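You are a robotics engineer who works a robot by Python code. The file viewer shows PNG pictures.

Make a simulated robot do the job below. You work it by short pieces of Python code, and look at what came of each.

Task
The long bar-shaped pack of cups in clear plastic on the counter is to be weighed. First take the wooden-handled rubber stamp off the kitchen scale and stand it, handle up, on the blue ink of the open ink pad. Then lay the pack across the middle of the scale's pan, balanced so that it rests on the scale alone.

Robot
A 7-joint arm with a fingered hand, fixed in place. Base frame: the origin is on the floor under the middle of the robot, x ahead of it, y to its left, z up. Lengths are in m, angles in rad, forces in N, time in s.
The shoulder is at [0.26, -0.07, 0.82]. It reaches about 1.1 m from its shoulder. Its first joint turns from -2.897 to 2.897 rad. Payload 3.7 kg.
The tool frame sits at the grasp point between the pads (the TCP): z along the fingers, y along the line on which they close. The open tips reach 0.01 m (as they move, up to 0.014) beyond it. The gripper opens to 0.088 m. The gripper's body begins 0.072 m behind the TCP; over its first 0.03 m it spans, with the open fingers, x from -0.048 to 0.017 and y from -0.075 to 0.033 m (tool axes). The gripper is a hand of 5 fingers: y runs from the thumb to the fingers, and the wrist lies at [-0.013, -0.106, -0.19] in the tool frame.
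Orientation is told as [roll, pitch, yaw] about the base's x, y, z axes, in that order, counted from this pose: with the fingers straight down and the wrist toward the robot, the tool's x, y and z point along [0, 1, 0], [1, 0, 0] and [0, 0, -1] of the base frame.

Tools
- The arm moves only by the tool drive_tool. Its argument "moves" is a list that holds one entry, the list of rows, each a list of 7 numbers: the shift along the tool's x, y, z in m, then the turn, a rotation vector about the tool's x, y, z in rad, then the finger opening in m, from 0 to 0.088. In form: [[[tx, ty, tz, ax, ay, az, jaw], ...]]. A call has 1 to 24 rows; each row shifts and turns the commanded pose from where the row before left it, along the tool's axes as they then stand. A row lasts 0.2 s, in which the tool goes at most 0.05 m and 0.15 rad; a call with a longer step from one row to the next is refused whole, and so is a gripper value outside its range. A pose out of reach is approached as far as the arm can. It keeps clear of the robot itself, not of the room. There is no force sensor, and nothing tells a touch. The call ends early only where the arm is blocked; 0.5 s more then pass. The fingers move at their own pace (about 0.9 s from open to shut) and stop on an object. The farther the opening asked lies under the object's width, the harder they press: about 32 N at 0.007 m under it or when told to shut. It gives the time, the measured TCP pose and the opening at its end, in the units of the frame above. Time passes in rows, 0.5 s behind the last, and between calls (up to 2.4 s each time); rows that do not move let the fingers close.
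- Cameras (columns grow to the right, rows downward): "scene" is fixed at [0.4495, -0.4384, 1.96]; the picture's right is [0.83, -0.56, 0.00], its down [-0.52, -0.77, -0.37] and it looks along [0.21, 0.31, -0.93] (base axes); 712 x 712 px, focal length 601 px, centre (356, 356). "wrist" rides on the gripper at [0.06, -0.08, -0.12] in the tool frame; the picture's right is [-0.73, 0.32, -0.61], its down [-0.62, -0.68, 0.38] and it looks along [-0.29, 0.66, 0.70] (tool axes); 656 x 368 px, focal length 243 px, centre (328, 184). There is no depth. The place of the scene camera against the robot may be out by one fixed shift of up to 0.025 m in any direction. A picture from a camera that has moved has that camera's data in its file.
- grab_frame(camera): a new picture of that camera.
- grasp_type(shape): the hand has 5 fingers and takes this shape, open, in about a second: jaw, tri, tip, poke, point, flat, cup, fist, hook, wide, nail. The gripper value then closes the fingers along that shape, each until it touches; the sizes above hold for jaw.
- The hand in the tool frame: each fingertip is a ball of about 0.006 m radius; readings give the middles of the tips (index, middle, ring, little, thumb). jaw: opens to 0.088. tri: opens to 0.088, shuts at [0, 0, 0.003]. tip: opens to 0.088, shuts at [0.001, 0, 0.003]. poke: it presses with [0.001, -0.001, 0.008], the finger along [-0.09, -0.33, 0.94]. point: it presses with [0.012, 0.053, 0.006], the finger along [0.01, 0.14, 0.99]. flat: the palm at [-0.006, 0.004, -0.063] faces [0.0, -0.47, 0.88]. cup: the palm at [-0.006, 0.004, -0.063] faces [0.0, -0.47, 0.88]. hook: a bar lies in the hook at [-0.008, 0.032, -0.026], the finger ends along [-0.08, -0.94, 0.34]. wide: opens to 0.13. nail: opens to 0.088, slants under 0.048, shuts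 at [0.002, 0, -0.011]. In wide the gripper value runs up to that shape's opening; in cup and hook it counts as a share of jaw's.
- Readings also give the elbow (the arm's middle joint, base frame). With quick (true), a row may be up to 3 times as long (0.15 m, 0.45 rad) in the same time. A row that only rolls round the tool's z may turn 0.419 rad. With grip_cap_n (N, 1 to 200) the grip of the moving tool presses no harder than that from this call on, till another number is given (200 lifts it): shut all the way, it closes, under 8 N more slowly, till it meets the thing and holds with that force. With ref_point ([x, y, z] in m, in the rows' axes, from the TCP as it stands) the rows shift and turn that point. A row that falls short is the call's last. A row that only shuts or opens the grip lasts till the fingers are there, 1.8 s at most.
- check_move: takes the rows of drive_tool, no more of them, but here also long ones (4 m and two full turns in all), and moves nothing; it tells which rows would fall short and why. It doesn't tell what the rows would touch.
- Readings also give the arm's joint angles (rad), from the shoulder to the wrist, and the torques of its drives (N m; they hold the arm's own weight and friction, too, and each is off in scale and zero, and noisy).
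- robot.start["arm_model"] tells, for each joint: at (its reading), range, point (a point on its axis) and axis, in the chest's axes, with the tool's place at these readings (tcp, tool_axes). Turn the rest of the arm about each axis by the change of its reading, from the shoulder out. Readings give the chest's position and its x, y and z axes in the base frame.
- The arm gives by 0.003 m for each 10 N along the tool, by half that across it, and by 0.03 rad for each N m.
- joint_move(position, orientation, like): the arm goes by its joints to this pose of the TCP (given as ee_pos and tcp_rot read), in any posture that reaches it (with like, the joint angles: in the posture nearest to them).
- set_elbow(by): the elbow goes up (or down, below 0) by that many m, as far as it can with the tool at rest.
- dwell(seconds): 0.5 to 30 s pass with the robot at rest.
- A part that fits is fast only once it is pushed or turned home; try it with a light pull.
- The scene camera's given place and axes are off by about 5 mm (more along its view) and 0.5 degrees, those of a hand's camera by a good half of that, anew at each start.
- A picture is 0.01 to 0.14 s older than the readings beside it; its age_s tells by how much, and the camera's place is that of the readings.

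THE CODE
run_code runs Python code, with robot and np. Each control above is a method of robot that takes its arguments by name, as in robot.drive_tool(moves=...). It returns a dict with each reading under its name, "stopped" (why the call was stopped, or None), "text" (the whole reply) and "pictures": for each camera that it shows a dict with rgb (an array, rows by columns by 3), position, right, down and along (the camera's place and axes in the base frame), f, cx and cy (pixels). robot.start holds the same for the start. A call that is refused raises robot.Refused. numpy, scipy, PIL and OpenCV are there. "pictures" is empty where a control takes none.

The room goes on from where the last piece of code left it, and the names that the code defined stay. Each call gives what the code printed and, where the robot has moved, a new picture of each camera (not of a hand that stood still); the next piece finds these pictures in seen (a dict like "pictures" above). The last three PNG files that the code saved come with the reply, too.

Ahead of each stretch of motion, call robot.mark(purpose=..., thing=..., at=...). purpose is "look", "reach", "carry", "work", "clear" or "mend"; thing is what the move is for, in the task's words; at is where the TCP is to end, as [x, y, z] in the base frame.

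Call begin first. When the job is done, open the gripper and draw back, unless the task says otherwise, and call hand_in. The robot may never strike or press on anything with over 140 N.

Request:
begin()

```text
The code runs in /workdir/runs/start0.
time: 0.0
ee_pos: [0.5254, -0.1828, 1.1985]
tcp_rot: [0.0, 0.0, 0.0]
finger_gap: 0.0876
shape: jaw
fingertips: [[0.0049, 0.0485, 0.0017], [-0.009, 0.0493, 0.0034], [-0.023, 0.0505, 0.0], [-0.0362, 0.0476, -0.0164], [0.0006, -0.05, 0.0013]]
joint angles: [-0.115, -0.571, -0.319, 1.831, -0.047, 1.222, -0.211]
joint torques: [0.14, 5.23, 2.66, -9.4, 0.14, -0.56, 0.03]
elbow: [0.042, -0.1074, 1.2312]
chest position: [0.2617, -0.0005, 0.82]
chest axes: [[1.0, -0.0002, -0.0006], [0.0002, 1.0, 0.0005], [0.0006, -0.0005, 1.0]]
at 0 s; pictures: scene, wrist
```

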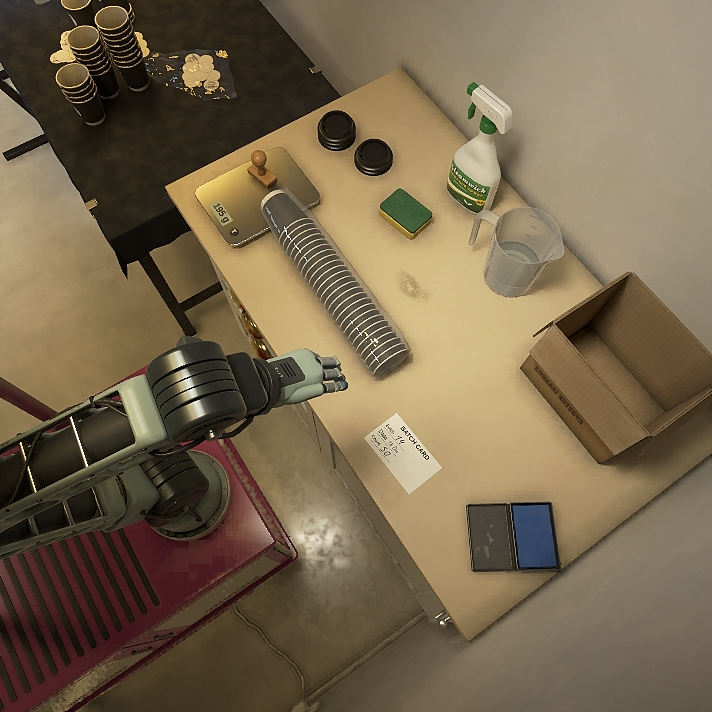

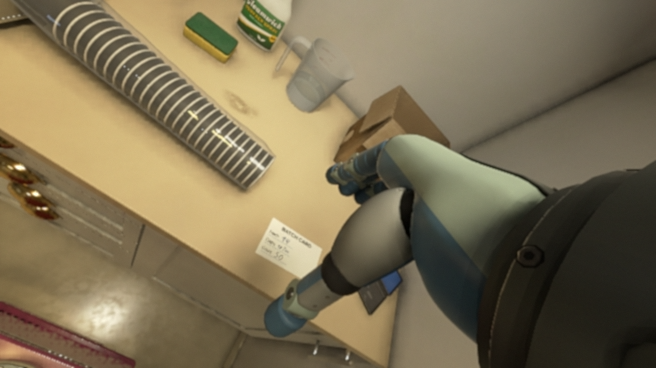

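```python
from PIL import Image
import cv2
S=robot.start
print(S.keys())
for k,v in S.items():
    if k!='pictures': print(k,v)
for n,p in S['pictures'].items():
    print(n,{k:v for k,v in p.items() if k!='rgb'},p['rgb'].shape)
def crop(p,x0,y0,x1,y1,s,name):
    im=Image.fromarray(p['rgb']).crop((x0,y0,x1,y1)).resize(((x1-x0)*s,(y1-y0)*s),Image.LANCZOS); im.save(name)
sc=S['pictures']['scene']
crop(sc,180,130,340,290,6,'a.png')
crop(sc,240,170,440,400,5,'b.png')
crop(sc,440,470,600,610,6,'c.png')
```

```text
dict_keys(['stopped', 'text', 'time', 'ee_pos', 'tcp_rot', 'finger_gap', 'shape', 'fingertips', 'joint angles', 'joint torques', 'elbow', 'chest position', 'chest axes', 'pictures', 'arm_model'])
stopped None
text time: 0.0
ee_pos: [0.5254, -0.1828, 1.1985]
tcp_rot: [0.0, 0.0, 0.0]
finger_gap: 0.0876
shape: jaw
fingertips: [[0.0049, 0.0485, 0.0017], [-0.009, 0.0493, 0.0034], [-0.023, 0.0505, 0.0], [-0.0362, 0.0476, -0.0164], [0.0006, -0.05, 0.0013]]
joint angles: [-0.115, -0.571, -0.319, 1.831, -0.047, 1.222, -0.211]
joint torques: [0.14, 5.23, 2.66, -9.4, 0.14, -0.56, 0.03]
elbow: [0.042, -0.1074, 1.2312]
chest position: [0.2617, -0.0005, 0.82]
chest axes: [[1.0, -0.0002, -0.0006], [0.0002, 1.0, 0.0005], [0.0006, -0.0005, 1.0]]
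time 0.0
ee_pos [0.5254, -0.1828, 1.1985]
tcp_rot [0.0, 0.0, 0.0]
finger_gap 0.0876
shape jaw
fingertips [[0.0049, 0.0485, 0.0017], [-0.009, 0.0493, 0.0034], [-0.023, 0.0505, 0.0], [-0.0362, 0.0476, -0.0164], [0.0006, -0.05, 0.0013]]
joint angles [-0.115, -0.571, -0.319, 1.831, -0.047, 1.222, -0.211]
joint torques [0.14, 5.23, 2.66, -9.4, 0.14, -0.56, 0.03]
elbow [0.042, -0.1074, 1.2312]
chest position [0.2617, -0.0005, 0.82]
chest axes [[1.0, -0.0002, -0.0006], [0.0002, 1.0, 0.0005], [0.0006, -0.0005, 1.0]]
arm_model {'at': [-0.11537, -0.5716, -0.31957, 1.83033, -0.04643, 1.22243, -0.21066], 'range': [[-2.86234, 2.86234], [-1.46608, 2.05949], [-2.56563, 2.56563], [0.03491, 2.56563], [-2.86234, 2.86234], [-2.00713, 2.00713], [-3.00197, 3.00197]], 'point': [[-0.0004, -0.0697, -0.1595], [-0.0005, -0.0696, 0.0005], [-0.0757, -0.0782, 0.1182], [-0.2166, -0.1076, 0.4142], [-0.1052, -0.1385, 0.4909], [0.159, -0.1938, 0.57], [0.2012, -0.1939, 0.5142]], 'axis': [[0.0006, -0.0005, -1.0], [-0.1151, 0.9934, -0.0006], [-0.5378, -0.0618, 0.8408], [0.1531, 0.9736, 0.1695], [0.9393, -0.1967, 0.2812], [0.1672, 0.9779, 0.1255], [0.6024, -0.0005, -0.7982]], 'slides': [False, False, False, False, False, False, False], 'tcp': [0.265, -0.1813, 0.3803], 'tool_axes': [[0.0002, 1.0, -0.0005], [1.0, -0.0002, 0.0007], [0.0007, -0.0005, -1.0]]}
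scene {'position': array([ 0.4495, -0.4384,  1.96  ]), 'right': array([ 0.8295, -0.5585,  0.    ]), 'down': array([-0.5183, -0.7699, -0.3723]), 'along': array([ 0.2079,  0.3089, -0.9281]), 'f': 600.6, 'cx': 356.0, 'cy': 356.0, 'age_s': 0.025} (712, 712, 3)
wrist {'position': array([ 0.4463, -0.123 ,  1.3203]), 'right': array([ 0.3228, -0.7269,  0.6062]), 'down': array([-0.681 , -0.6231, -0.3845]), 'along': array([ 0.6572, -0.2887, -0.6962]), 'f': 243.0, 'cx': 328.0, 'cy': 184.0, 'age_s': 0.02} (368, 656, 3)
at 0 s; pictures: a.png, b.png, c.png
```

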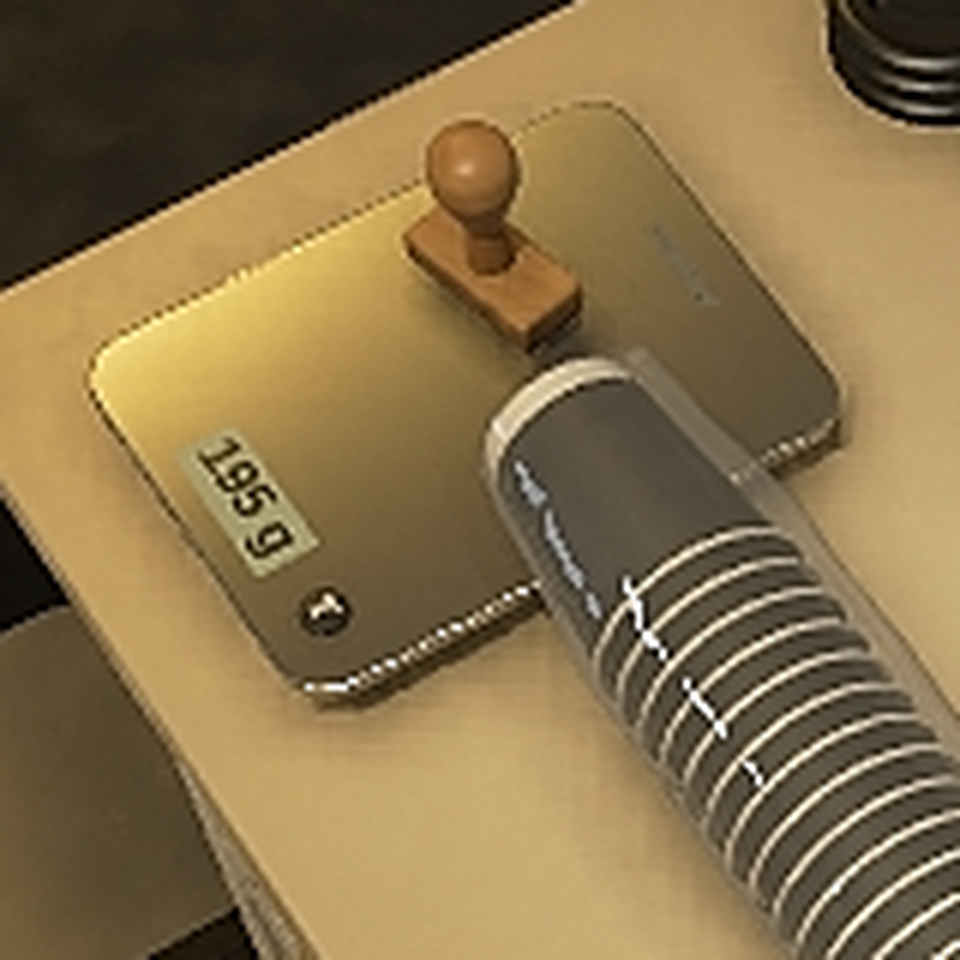

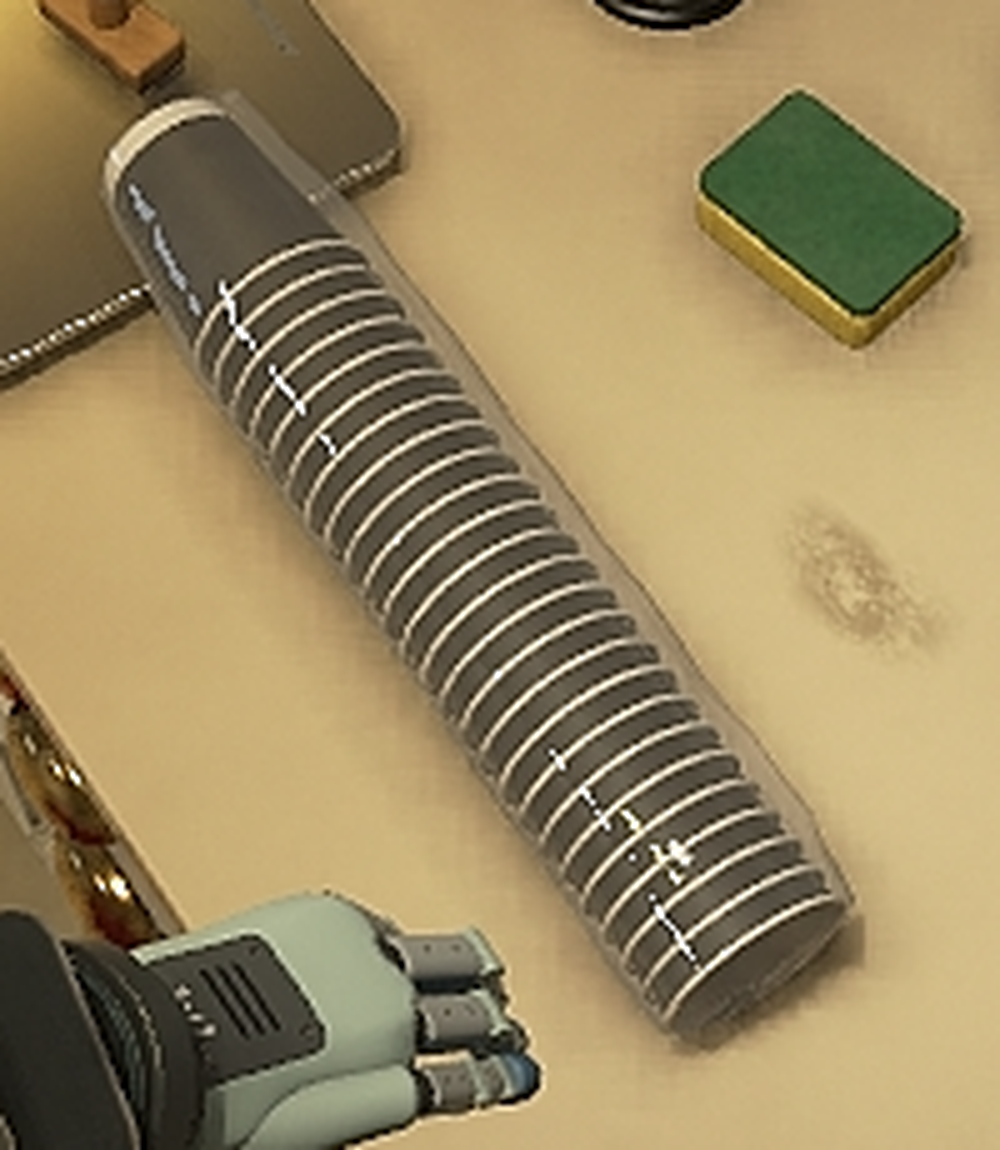

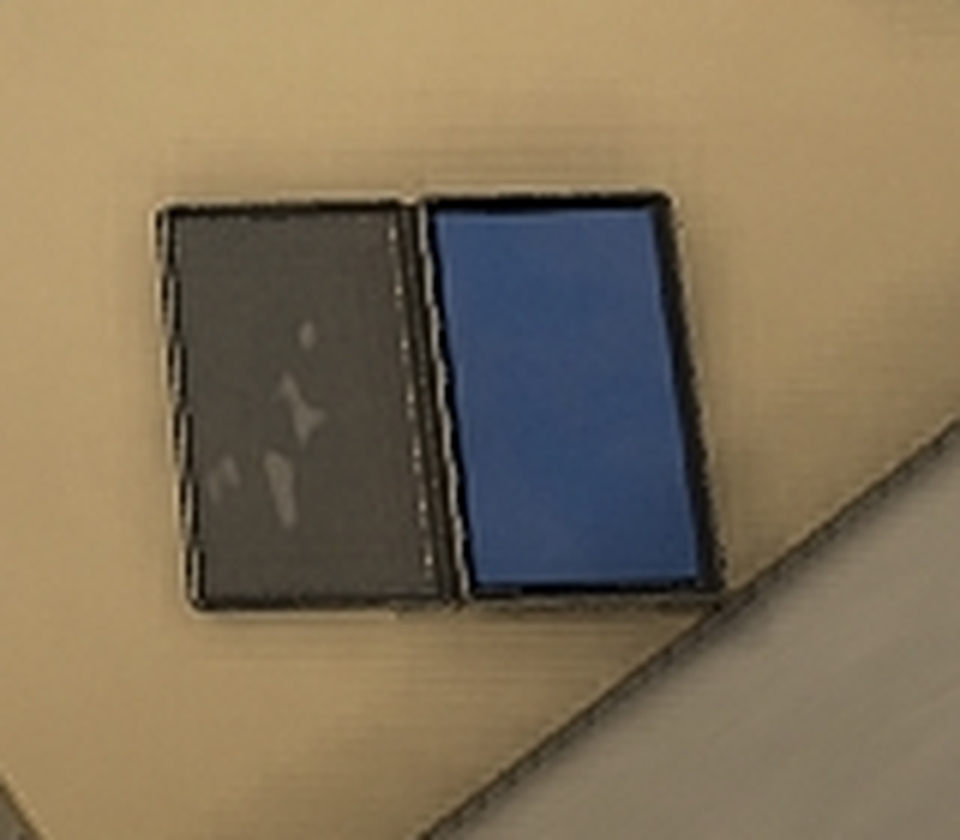

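```python
wr=S['pictures']['wrist']
crop(wr,0,0,328,368,4,'a.png')
crop(wr,230,170,430,368,6,'b.png')
crop(sc,340,390,480,510,8,'c.png')
```

```text
at 0 s; pictures: a.png, b.png, c.png
```

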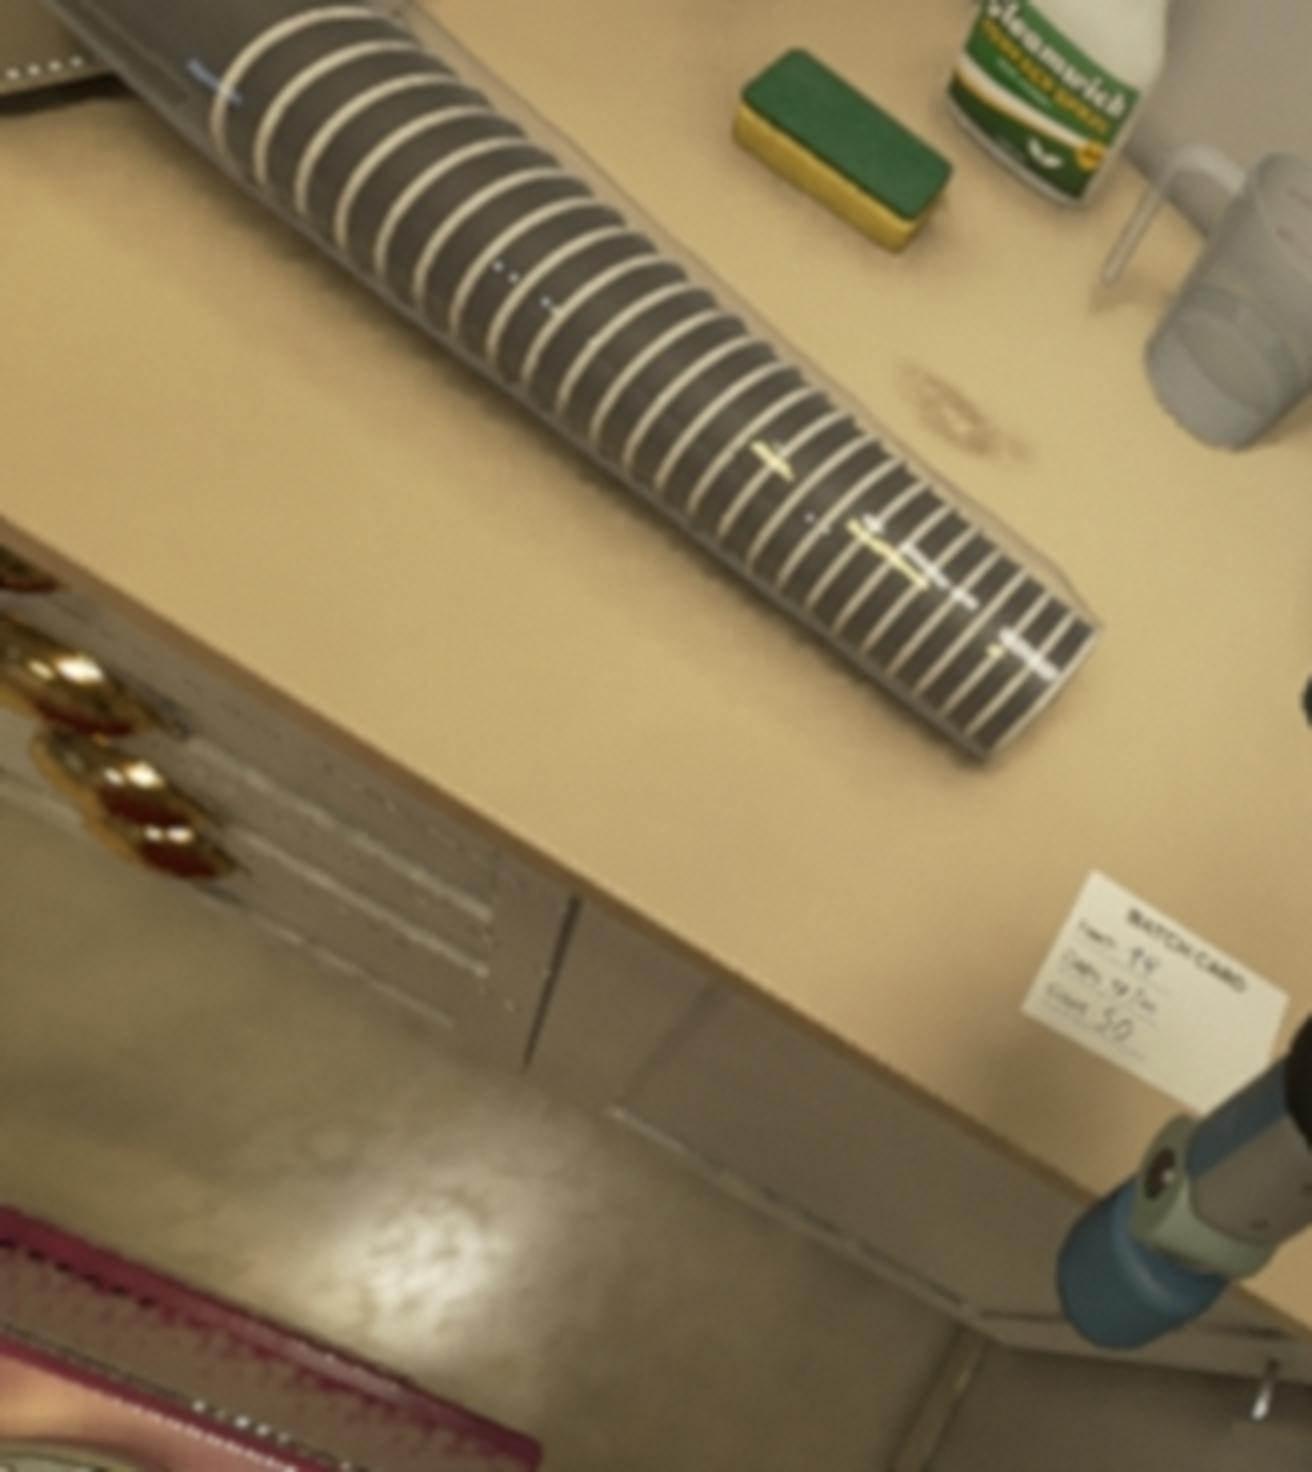

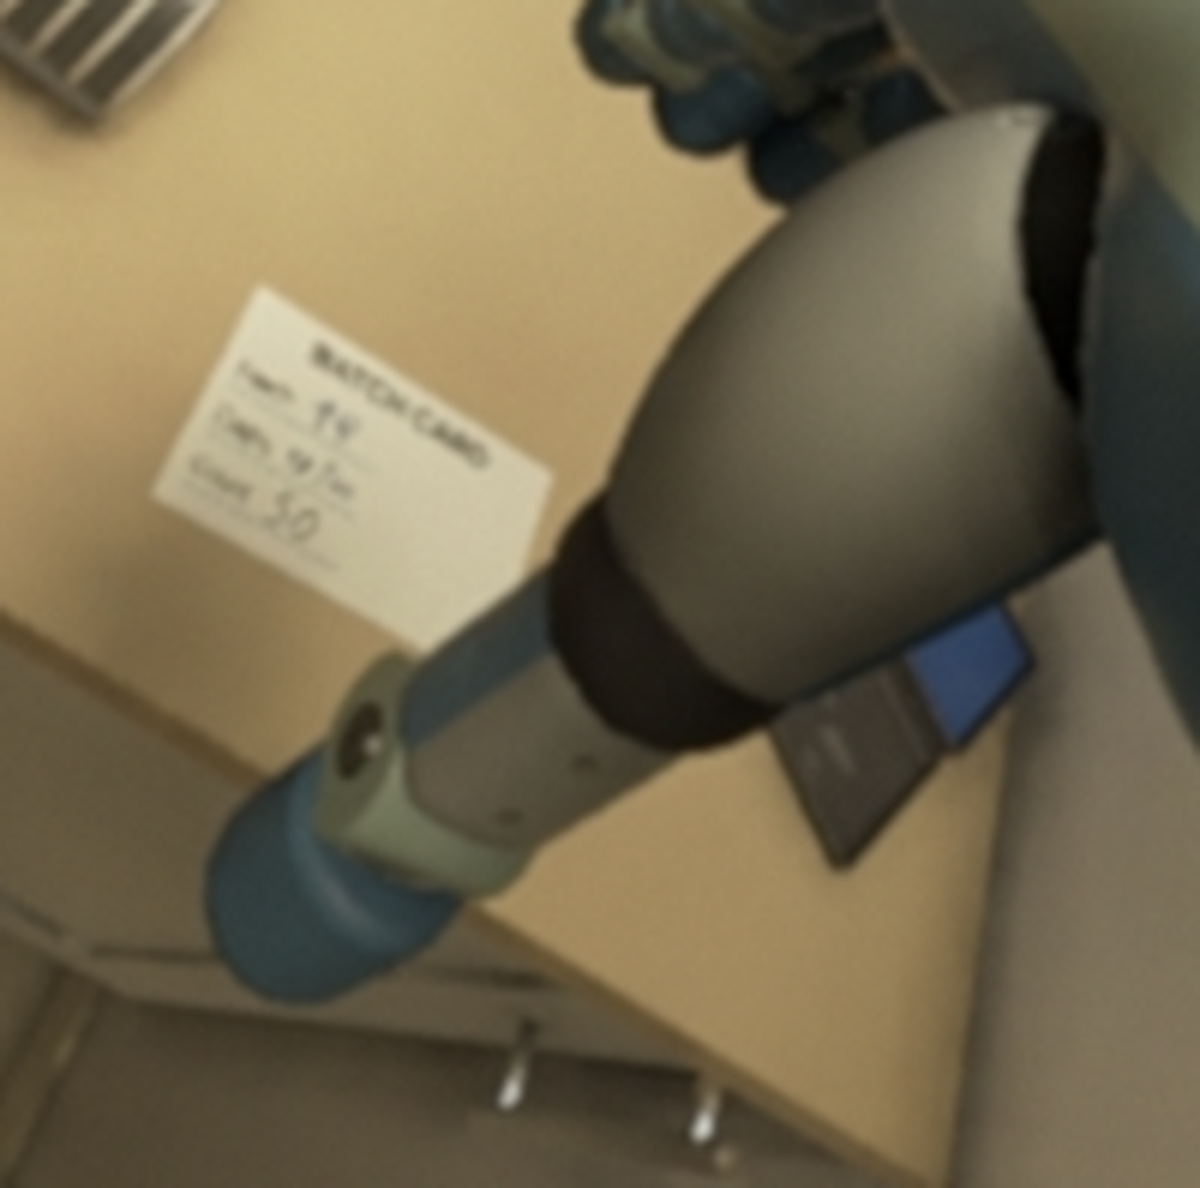

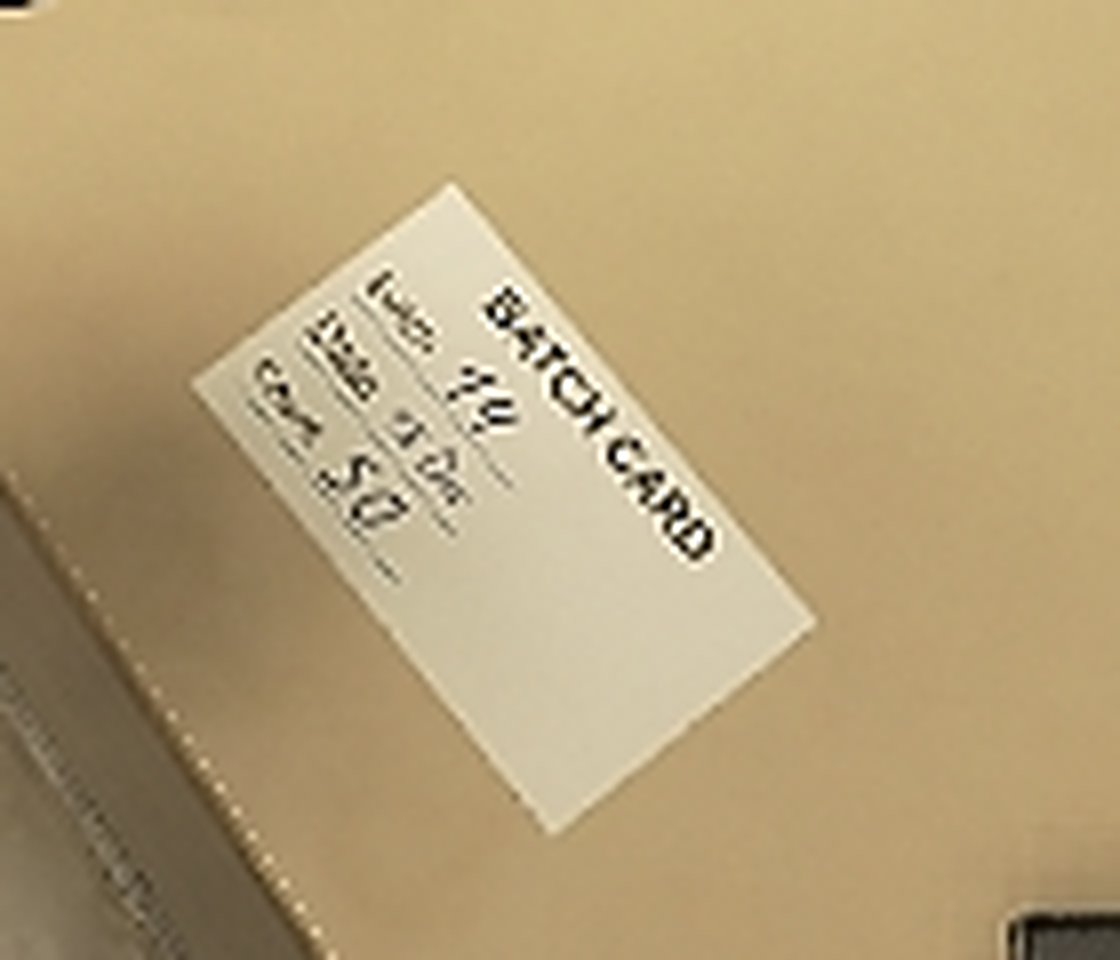

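```python
def ray(p,u,v):
    d=p['along']+p['right']*(u-p['cx'])/p['f']+p['down']*(v-p['cy'])/p['f']
    return np.array(p['position'],float),d/np.linalg.norm(d)
def tri(*obs):
    A=np.zeros((3,3));b=np.zeros(3);rs=[]
    for p,u,v in obs:
        o,d=ray(p,u,v);M=np.eye(3)-np.outer(d,d);A+=M;b+=M@o;rs.append((o,M))
    X=np.linalg.solve(A,b)
    return X,[np.round(M@(X-o),4) for o,M in rs]
def onz(p,u,v,z):
    o,d=ray(p,u,v);return o+d*(z-o[2])/d[2]
def proj(p,X):
    d=np.array(X)-p['position'];z=d@p['along']
    return np.array([p['cx']+p['f']*(d@p['right'])/z,p['cy']+p['f']*(d@p['down'])/z])
np.set_printoptions(precision=4,suppress=True,linewidth=150)
pairs={'cardTL':((340+452/8,390+180/8),(230+261/6,170+284/6)),
'cardBL':((340+190/8,390+383/8),(230+150/6,170+495/6)),
'cardTR':((340+819/8,390+622/8),(230+554/6,170+474/6)),
'lidBL':((440+192/6,470+610/6),(230+842/6,170+872/6)),
'padBR':((440+724/6,470+598/6),(230+1036/6,170+660/6)),
'stain':((240+855/5,170+590/5),(957/4,412/4)),
'spongeTop':((240+800/5,170+90/5),(797/4,48/4)),
'spongeR':((240+964/5,170+222/5),(951/4,168/4)),
'spongeB':((240+860/5,170+316/5),(907/4,219/4)),
'spongeL':((240+698/5,170+185/5),(740/4,97/4)),
}
for k,(a,b) in pairs.items():
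    print(k,tri((sc,*a),(wr,*b)))
```

```text
cardTL (array([ 0.6834, -0.2217,  0.8992]), [array([-0.0027, -0.002 , -0.001 ]), array([0.0027, 0.002 , 0.001 ])])
cardBL (array([ 0.6068, -0.2268,  0.899 ]), [array([-0.003 , -0.0015, -0.0007]), array([0.003 , 0.0015, 0.0007])])
cardTR (array([ 0.692 , -0.3492,  0.8986]), [array([-0.0028, -0.0016, -0.0008]), array([0.0028, 0.0016, 0.0008])])
lidBL (array([ 0.6282, -0.514 ,  0.9049]), [array([-0.0021, -0.0006, -0.0003]), array([0.0021, 0.0006, 0.0003])])
padBR (array([ 0.7507, -0.593 ,  0.9098]), [array([-0.0018, -0.0008, -0.0004]), array([0.0018, 0.0008, 0.0004])])
stain (array([ 0.8625, -0.0227,  0.8917]), [array([-0.    , -0.0002, -0.0001]), array([0.    , 0.0002, 0.0001])])
spongeTop (array([0.974 , 0.1721, 0.9148]), [array([ 0.0003, -0.002 , -0.001 ]), array([-0.0003,  0.002 ,  0.001 ])])
spongeR (array([0.9912, 0.0801, 0.9153]), [array([-0.    , -0.0019, -0.0009]), array([0.    , 0.0019, 0.0009])])
spongeB (array([0.9286, 0.0671, 0.9156]), [array([-0.0001, -0.0018, -0.0009]), array([0.0001, 0.0018, 0.0009])])
spongeL (array([0.9112, 0.1576, 0.9143]), [array([ 0.0003, -0.0016, -0.0008]), array([-0.0003,  0.0016,  0.0008])])
at 0 s; pictures: none, as the robot has not moved
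```

```python
from scipy.spatial.transform import Rotation as Rot
R0=np.array([[0,1,0],[1,0,0],[0,0,-1]],float).T
def Rof(rpy): return Rot.from_euler('xyz',rpy).as_matrix()@R0
def tips(r):
    return np.array(r['ee_pos'])+np.array(r['fingertips'])@Rof(r['tcp_rot']).T
from PIL import ImageDraw
def cropm(p,x0,y0,x1,y1,s,name,pts=[],lines=[],rad=4):
    im=Image.fromarray(p['rgb']).crop((x0,y0,x1,y1)).resize(((x1-x0)*s,(y1-y0)*s),Image.BICUBIC)
    d=ImageDraw.Draw(im)
    for X in pts:
        u,v=(proj(p,X)-[x0,y0])*s
        d.ellipse((u-rad,v-rad,u+rad,v+rad),outline=(255,0,0),width=2)
    for L in lines:
        q=[tuple((proj(p,X)-[x0,y0])*s) for X in L]
        d.line(q,fill=(0,255,255),width=1)
    im.save(name)
T=tips(S);print(T)
cropm(sc,270,330,370,420,10,'a.png',T,rad=20)
cropm(wr,240,120,440,350,5,'b.png',T,rad=10)
for nm,uv in dict(cFL=(165,187),cFR=(470,641),cBL=(400,68),wallR=(712,452),scaleA=(180+85/6,130+370/6),scaleB=(180+600/6,130+90/6),scaleC=(180+850/6,130+410/6),scaleD=(180+310/6,130+700/6)).items():
    print(nm,onz(sc,*uv,0.897 if nm[0]!='s' else 0.92))
```

```text
[[ 0.5739 -0.1779  1.1968]
 [ 0.5747 -0.1918  1.1951]
 [ 0.5759 -0.2058  1.1985]
 [ 0.573  -0.219   1.2149]
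 [ 0.4754 -0.1822  1.1972]]
cFL [0.5656 0.4694 0.897 ]
cFR [ 0.5644 -0.5947  0.897 ]
cBL [1.183  0.4652 0.897 ]
wallR [ 1.1133 -0.5947  0.897 ]
scaleA [0.6084 0.405  0.92  ]
scaleB [0.8213 0.4095 0.92  ]
scaleC [0.8209 0.2416 0.92  ]
scaleD [0.6073 0.2442 0.92  ]
at 0 s; pictures: a.png, b.png
```

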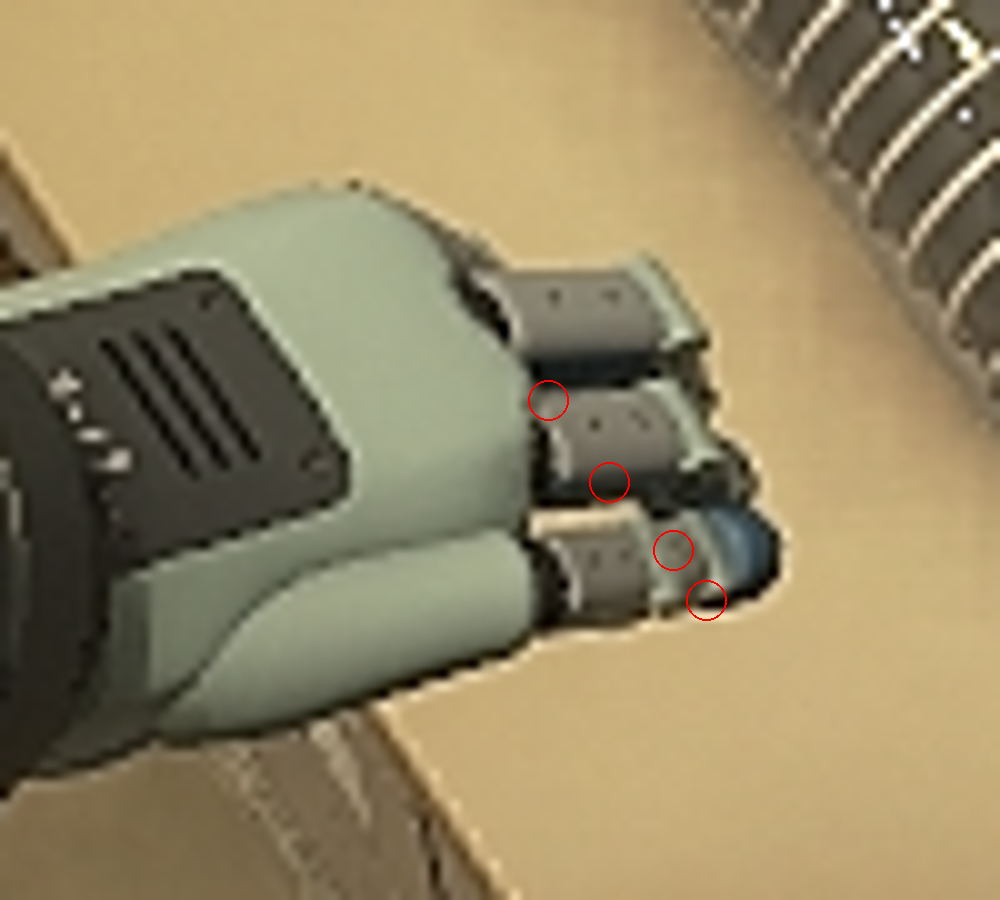

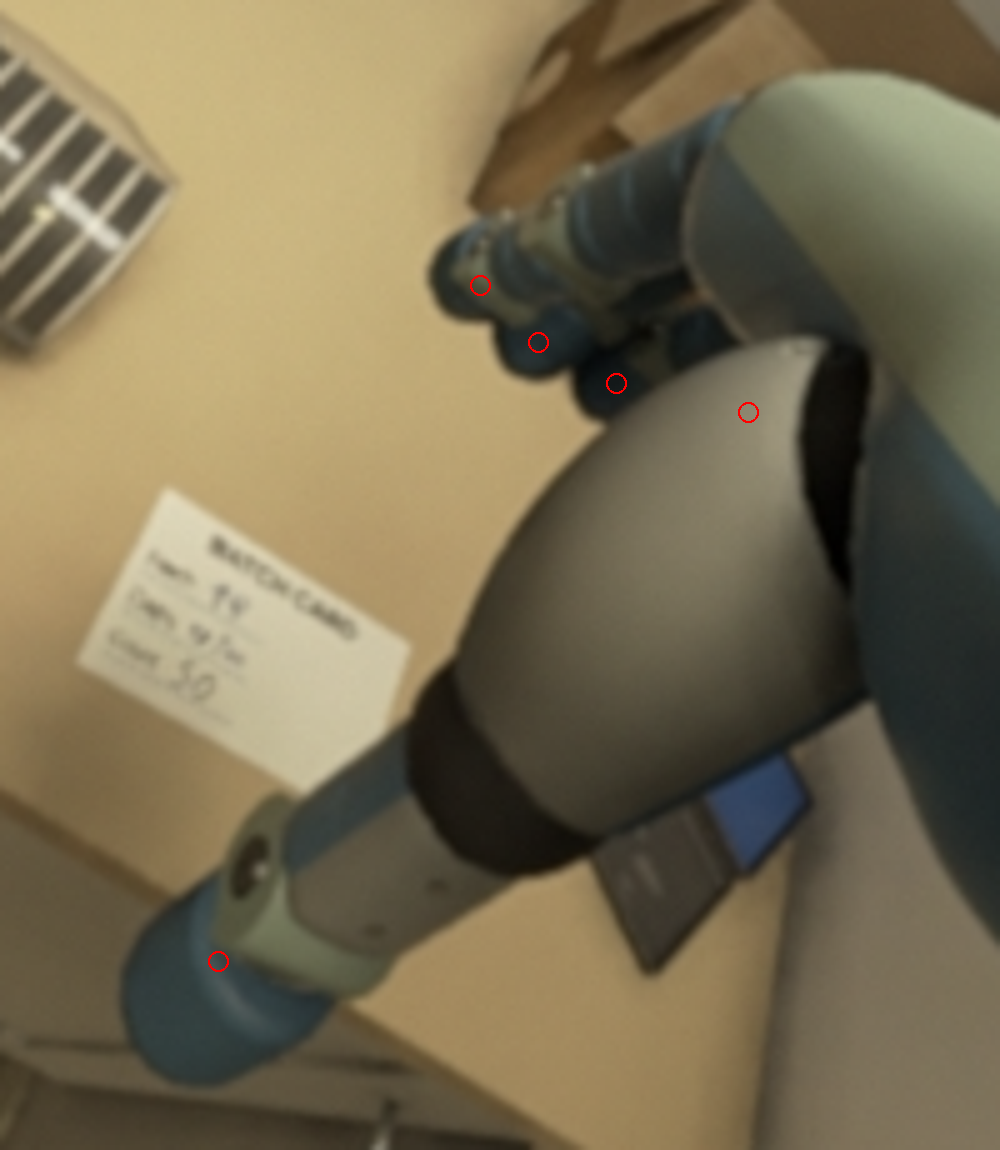

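```python
sc2=dict(sc); sc2['position']=sc['position']+np.array([-0.006,-0.003,0])
zc=0.897
pad=[onz(sc2,440+u/6,470+v/6,zc+0.012) for u,v in [(432,213),(652,209),(698,578),(477,584)]]
print('pad',np.array(pad),np.mean(pad,0)); print(np.linalg.norm(pad[0]-pad[1]),np.linalg.norm(pad[1]-pad[2]), np.degrees(np.arctan2(*(pad[1]-pad[2])[[1,0]])))
zs=0.92
st=[onz(sc2,180+u/6,130+v/6,zs+0.02) for u,v in [(400,238),(527,338),(584,285)]]
print('stamp',np.array(st),(st[0]+st[2])/2,np.linalg.norm(st[0]-st[1]),np.linalg.norm(st[1]-st[2]),np.degrees(np.arctan2(*(st[0]-st[1])[[1,0]])))
for z in (0.97,0.98,0.99,1.0): print('ball',onz(sc2,180+474/6,130+168/6,z))
for nm,(u,v),z in [('narrow end',(240+165/5,170+135/5),0.955),('wide end',(240+765/5,170+985/5),0.935)]:
    print(nm,onz(sc2,u,v,z))
a=onz(sc2,240+660/5,170+1015/5,0.935);b=onz(sc2,240+835/5,170+900/5,0.935);print(a,b,np.linalg.norm(a-b))
crop(sc,235,140,295,215,14,'a.png')
```

```text
pad [[ 0.7466 -0.47    0.909 ]
 [ 0.7994 -0.5043  0.909 ]
 [ 0.7444 -0.5874  0.909 ]
 [ 0.6929 -0.5546  0.909 ]] [ 0.7458 -0.5291  0.909 ]
0.06300132573895104 0.09964822717788277 56.49744282341478
stamp [[0.7168 0.3738 0.94  ]
 [0.7317 0.3127 0.94  ]
 [0.7596 0.3208 0.94  ]] [0.7382 0.3473 0.94  ] 0.062920272397812 0.028985569425031783 103.7700594667293
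ball [0.7444 0.3612 0.97  ]
ball [0.7414 0.3531 0.98  ]
ball [0.7383 0.345  0.99  ]
ball [0.7353 0.3369 1.    ]
narrow end [0.7227 0.2733 0.955 ]
wide end [ 0.717  -0.1559  0.935 ]
[ 0.6786 -0.1441  0.935 ] [ 0.7579 -0.1429  0.935 ] 0.07924531355428352
at 0 s; pictures: a.png
```

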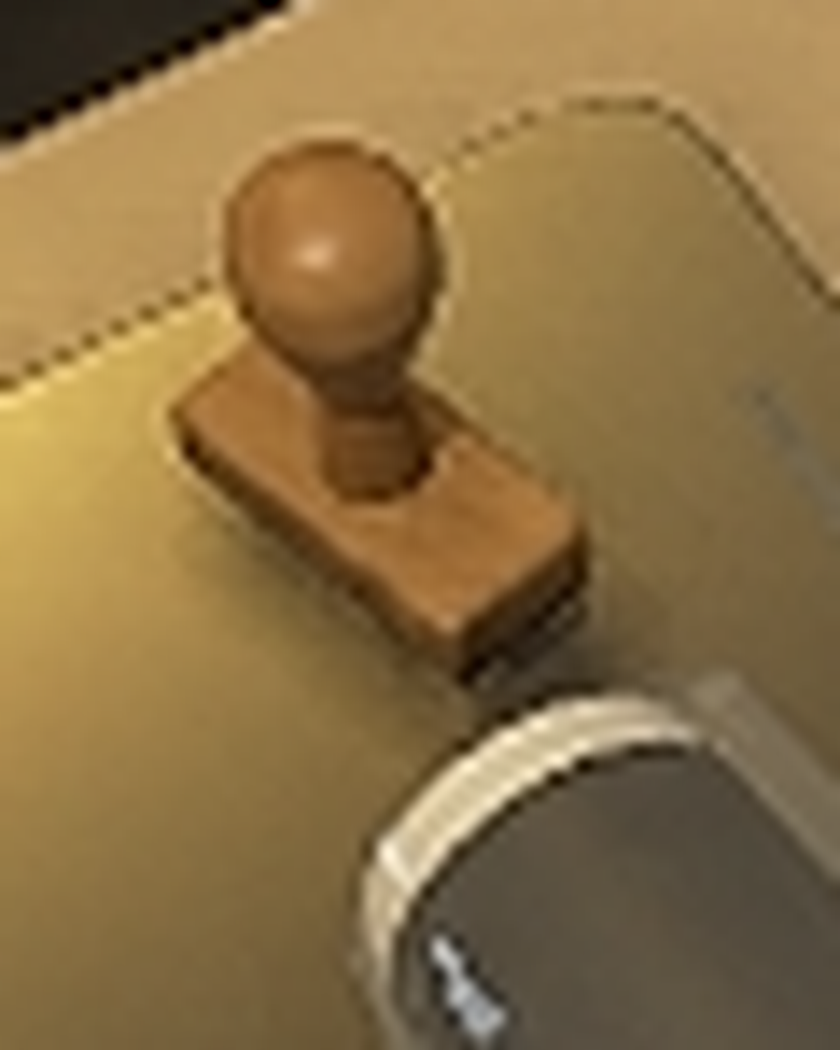

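```python
from scipy.spatial.transform import Slerp
from scipy.interpolate import CubicSpline, PchipInterpolator
cmd={'p':np.array(S['ee_pos']),'R':Rof(S['tcp_rot']),'j':0.088}
def Ryaw(deg,pitch=0,roll=0): return Rof([np.radians(roll),np.radians(pitch),np.radians(deg)])
def rows_from(poses,start=None):
    st=start or cmd
    p,R=st['p'].copy(),st['R'].copy();rows=[]
    for q,Q,j in poses:
        rows.append([*map(float,R.T@(q-p)),*map(float,Rot.from_matrix(R.T@Q).as_rotvec()),float(j)])
        p,R=np.array(q),Q
    return rows
def path(way,R1,j1=None,n=None,vmax=0.04,start=None,rspan=(0,1),jspan=(0,1)):
    st=start or cmd
    P=np.array([st['p']]+[np.array(w,float) for w in way])
    s=np.r_[0,np.cumsum(np.linalg.norm(np.diff(P,axis=0),axis=1))]
    f=PchipInterpolator(s/s[-1],P)
    uu=np.linspace(0,1,400);PP=f(uu);al=np.r_[0,np.cumsum(np.linalg.norm(np.diff(PP,axis=0),axis=1))];L=al[-1]
    ang=Rot.from_matrix(st['R'].T@R1).magnitude()
    if j1 is None:j1=st['j']
    if n is None: n=max(3,int(np.ceil(max(L/vmax,ang/0.11/(rspan[1]-rspan[0]))/0.75)))
    tt=np.linspace(0,1,1001);v=np.minimum(1,np.minimum(tt,1-tt)/0.25);v=0.5-0.5*np.cos(np.pi*v);v=0.15+0.85*v
    e=np.cumsum(v);e=(e-e[0])/(e[-1]-e[0])
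    sl=Slerp([0,1],Rot.from_matrix([st['R'],R1]));out=[]
    for k in range(1,n+1):
        a=np.interp(k/n,tt,e);u=np.interp(a*L,al,uu)
        ra=float(np.clip((a-rspan[0])/(rspan[1]-rspan[0]),0,1));ja=float(np.clip((a-jspan[0])/(jspan[1]-jspan[0]),0,1))
        out.append((f(u),sl(ra).as_matrix(),j1 if ja>0 else st['j']))
    return out
log=[]
def go(poses,**kw):
    rows=rows_from(poses)
    r=robot.drive_tool(moves=[rows],**kw)
    cmd['p'],cmd['R'],cmd['j']=np.array(poses[-1][0]),poses[-1][1],poses[-1][2]
    log.append(r);print(r['text']);print('cmd',cmd['p'],'err',np.array(r['ee_pos'])-cmd['p'],Rot.from_matrix(Rof(r['tcp_rot'])@cmd['R'].T).as_rotvec())
    return r
plan=[(np.array([0.70,0.27,1.12]),Ryaw(14),0.07),(np.array([0.739,0.347,0.988]),Ryaw(14),0.07),(np.array([0.73,0.3,1.12]),Ryaw(14),0.03),
(np.array([0.74,-0.52,1.08]),Ryaw(-33),0.03),(np.array([0.746,-0.529,0.977]),Ryaw(-33),0.03),(np.array([0.72,-0.45,1.1]),Ryaw(-25),0.07),
(np.array([0.72,0.05,1.1]),Ryaw(0),0.07),(np.array([0.72,0.05,0.93]),Ryaw(0),0.07),(np.array([0.72,0.325,0.95]),Ryaw(0),0.07)]
print(robot.check_move(moves=[rows_from(plan)])['text'])
```

```text
every row is in reach
fingertips at the last pose, as now bent (base frame): [[0.77, 0.331, 0.949], [0.771, 0.317, 0.948], [0.771, 0.303, 0.951], [0.769, 0.29, 0.967], [0.671, 0.326, 0.95]]
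at 0 s; pictures: scene, wrist
```

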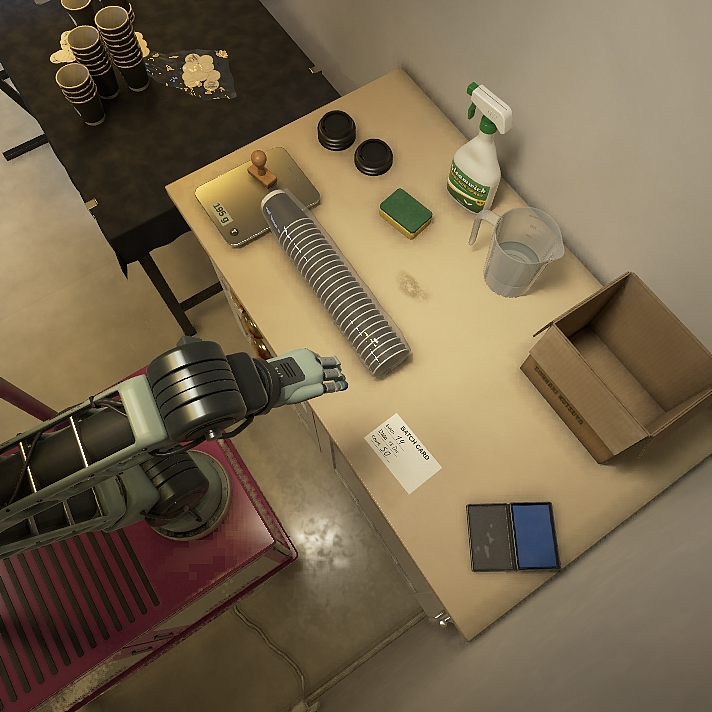

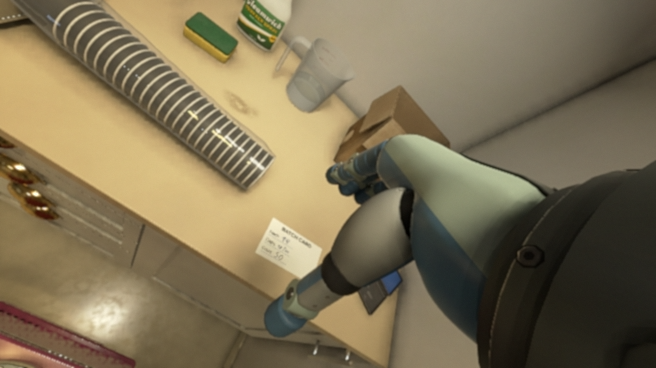

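```python
robot.mark(purpose="reach",thing="wooden-handled rubber stamp",at=[0.739,0.347,0.988])
r=robot.grasp_type(shape="tri");print(r['text'])
r=go(path([[0.695,0.24,1.115]],Ryaw(14),0.07))
```

```text
time: 0.9
ee_pos: [0.5254, -0.1827, 1.1988]
tcp_rot: [0.002, 0.002, 0.0]
finger_gap: 0.0863
shape: tri
fingertips: [[0.0069, 0.049, 0.0019], [-0.0065, 0.0492, 0.0028], [-0.0203, -0.0059, -0.0415], [-0.0309, -0.0084, -0.0471], [0.0006, -0.05, 0.0013]]
joint angles: [-0.115, -0.571, -0.319, 1.829, -0.045, 1.223, -0.211]
joint torques: [-0.07, 4.99, 2.74, -9.54, 0.12, -0.59, 0.03]
elbow: [0.042, -0.1074, 1.2312]
chest position: [0.2617, -0.0004, 0.82]
chest axes: [[1.0, 0.0, -0.0006], [0.0, 1.0, 0.0005], [0.0006, -0.0005, 1.0]]
time: 5.1
ee_pos: [0.6973, 0.2411, 1.1172]
tcp_rot: [0.002, 0.003, 0.24]
finger_gap: 0.0701
shape: tri
fingertips: [[0.0075, 0.04, 0.0025], [-0.0075, 0.0407, 0.0028], [-0.0216, -0.0062, -0.0458], [-0.0301, -0.0073, -0.0527], [-0.0005, -0.0414, 0.0026]]
joint angles: [-0.15, -0.059, 0.501, 1.676, -0.271, 0.937, 0.515]
joint torques: [-0.39, -10.95, -0.11, -10.55, -0.18, -0.49, -0.04]
elbow: [0.2659, -0.0506, 1.2888]
joints allow a turn about the tool's z of: [1.571, -2.618]
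chest position: [0.2619, 0.0, 0.8199]
chest axes: [[1.0, 0.0, -0.0009], [0.0, 1.0, 0.0], [0.0009, 0.0, 1.0]]
cmd [0.695 0.24  1.115] err [0.0023 0.0011 0.0022] [ 0.0012  0.0034 -0.0043]
at 5 s; pictures: scene, wrist
```

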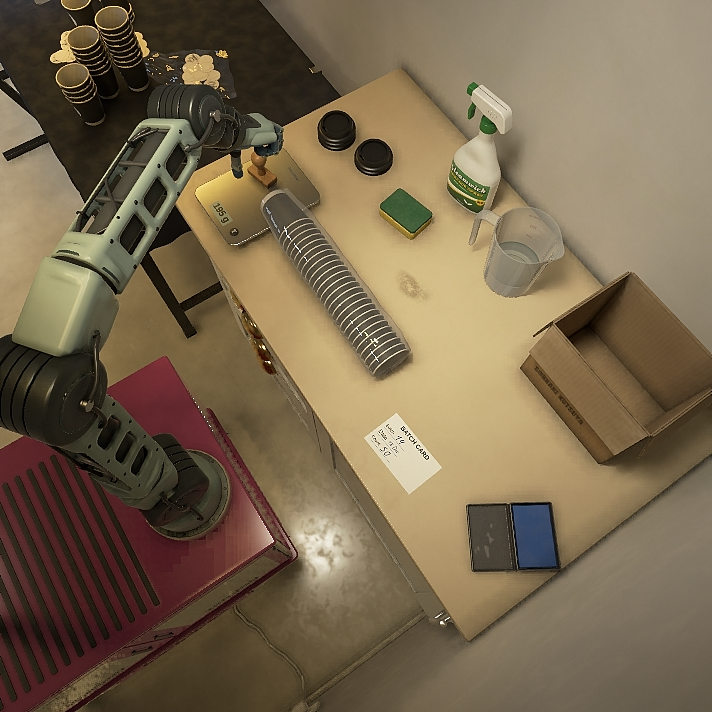

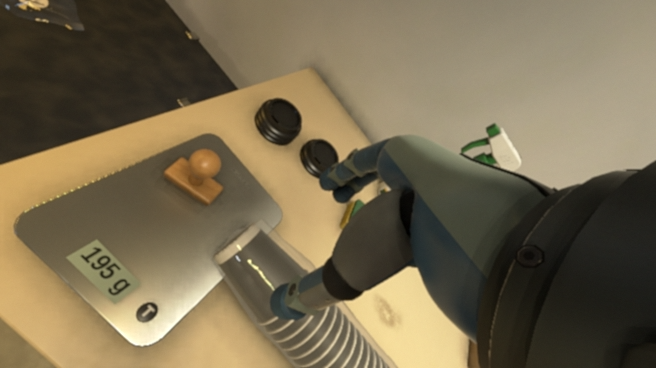

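```python
wA=seen['wrist'];sA=seen['scene'];rA=r
crop(wA,150,125,250,225,10,'a.png')
crop(wA,0,50,350,368,4,'b.png')
cropm(sA,210,100,310,200,10,'c.png',tips(r),rad=15)
```

```text
at 5 s; pictures: a.png, b.png, c.png
```

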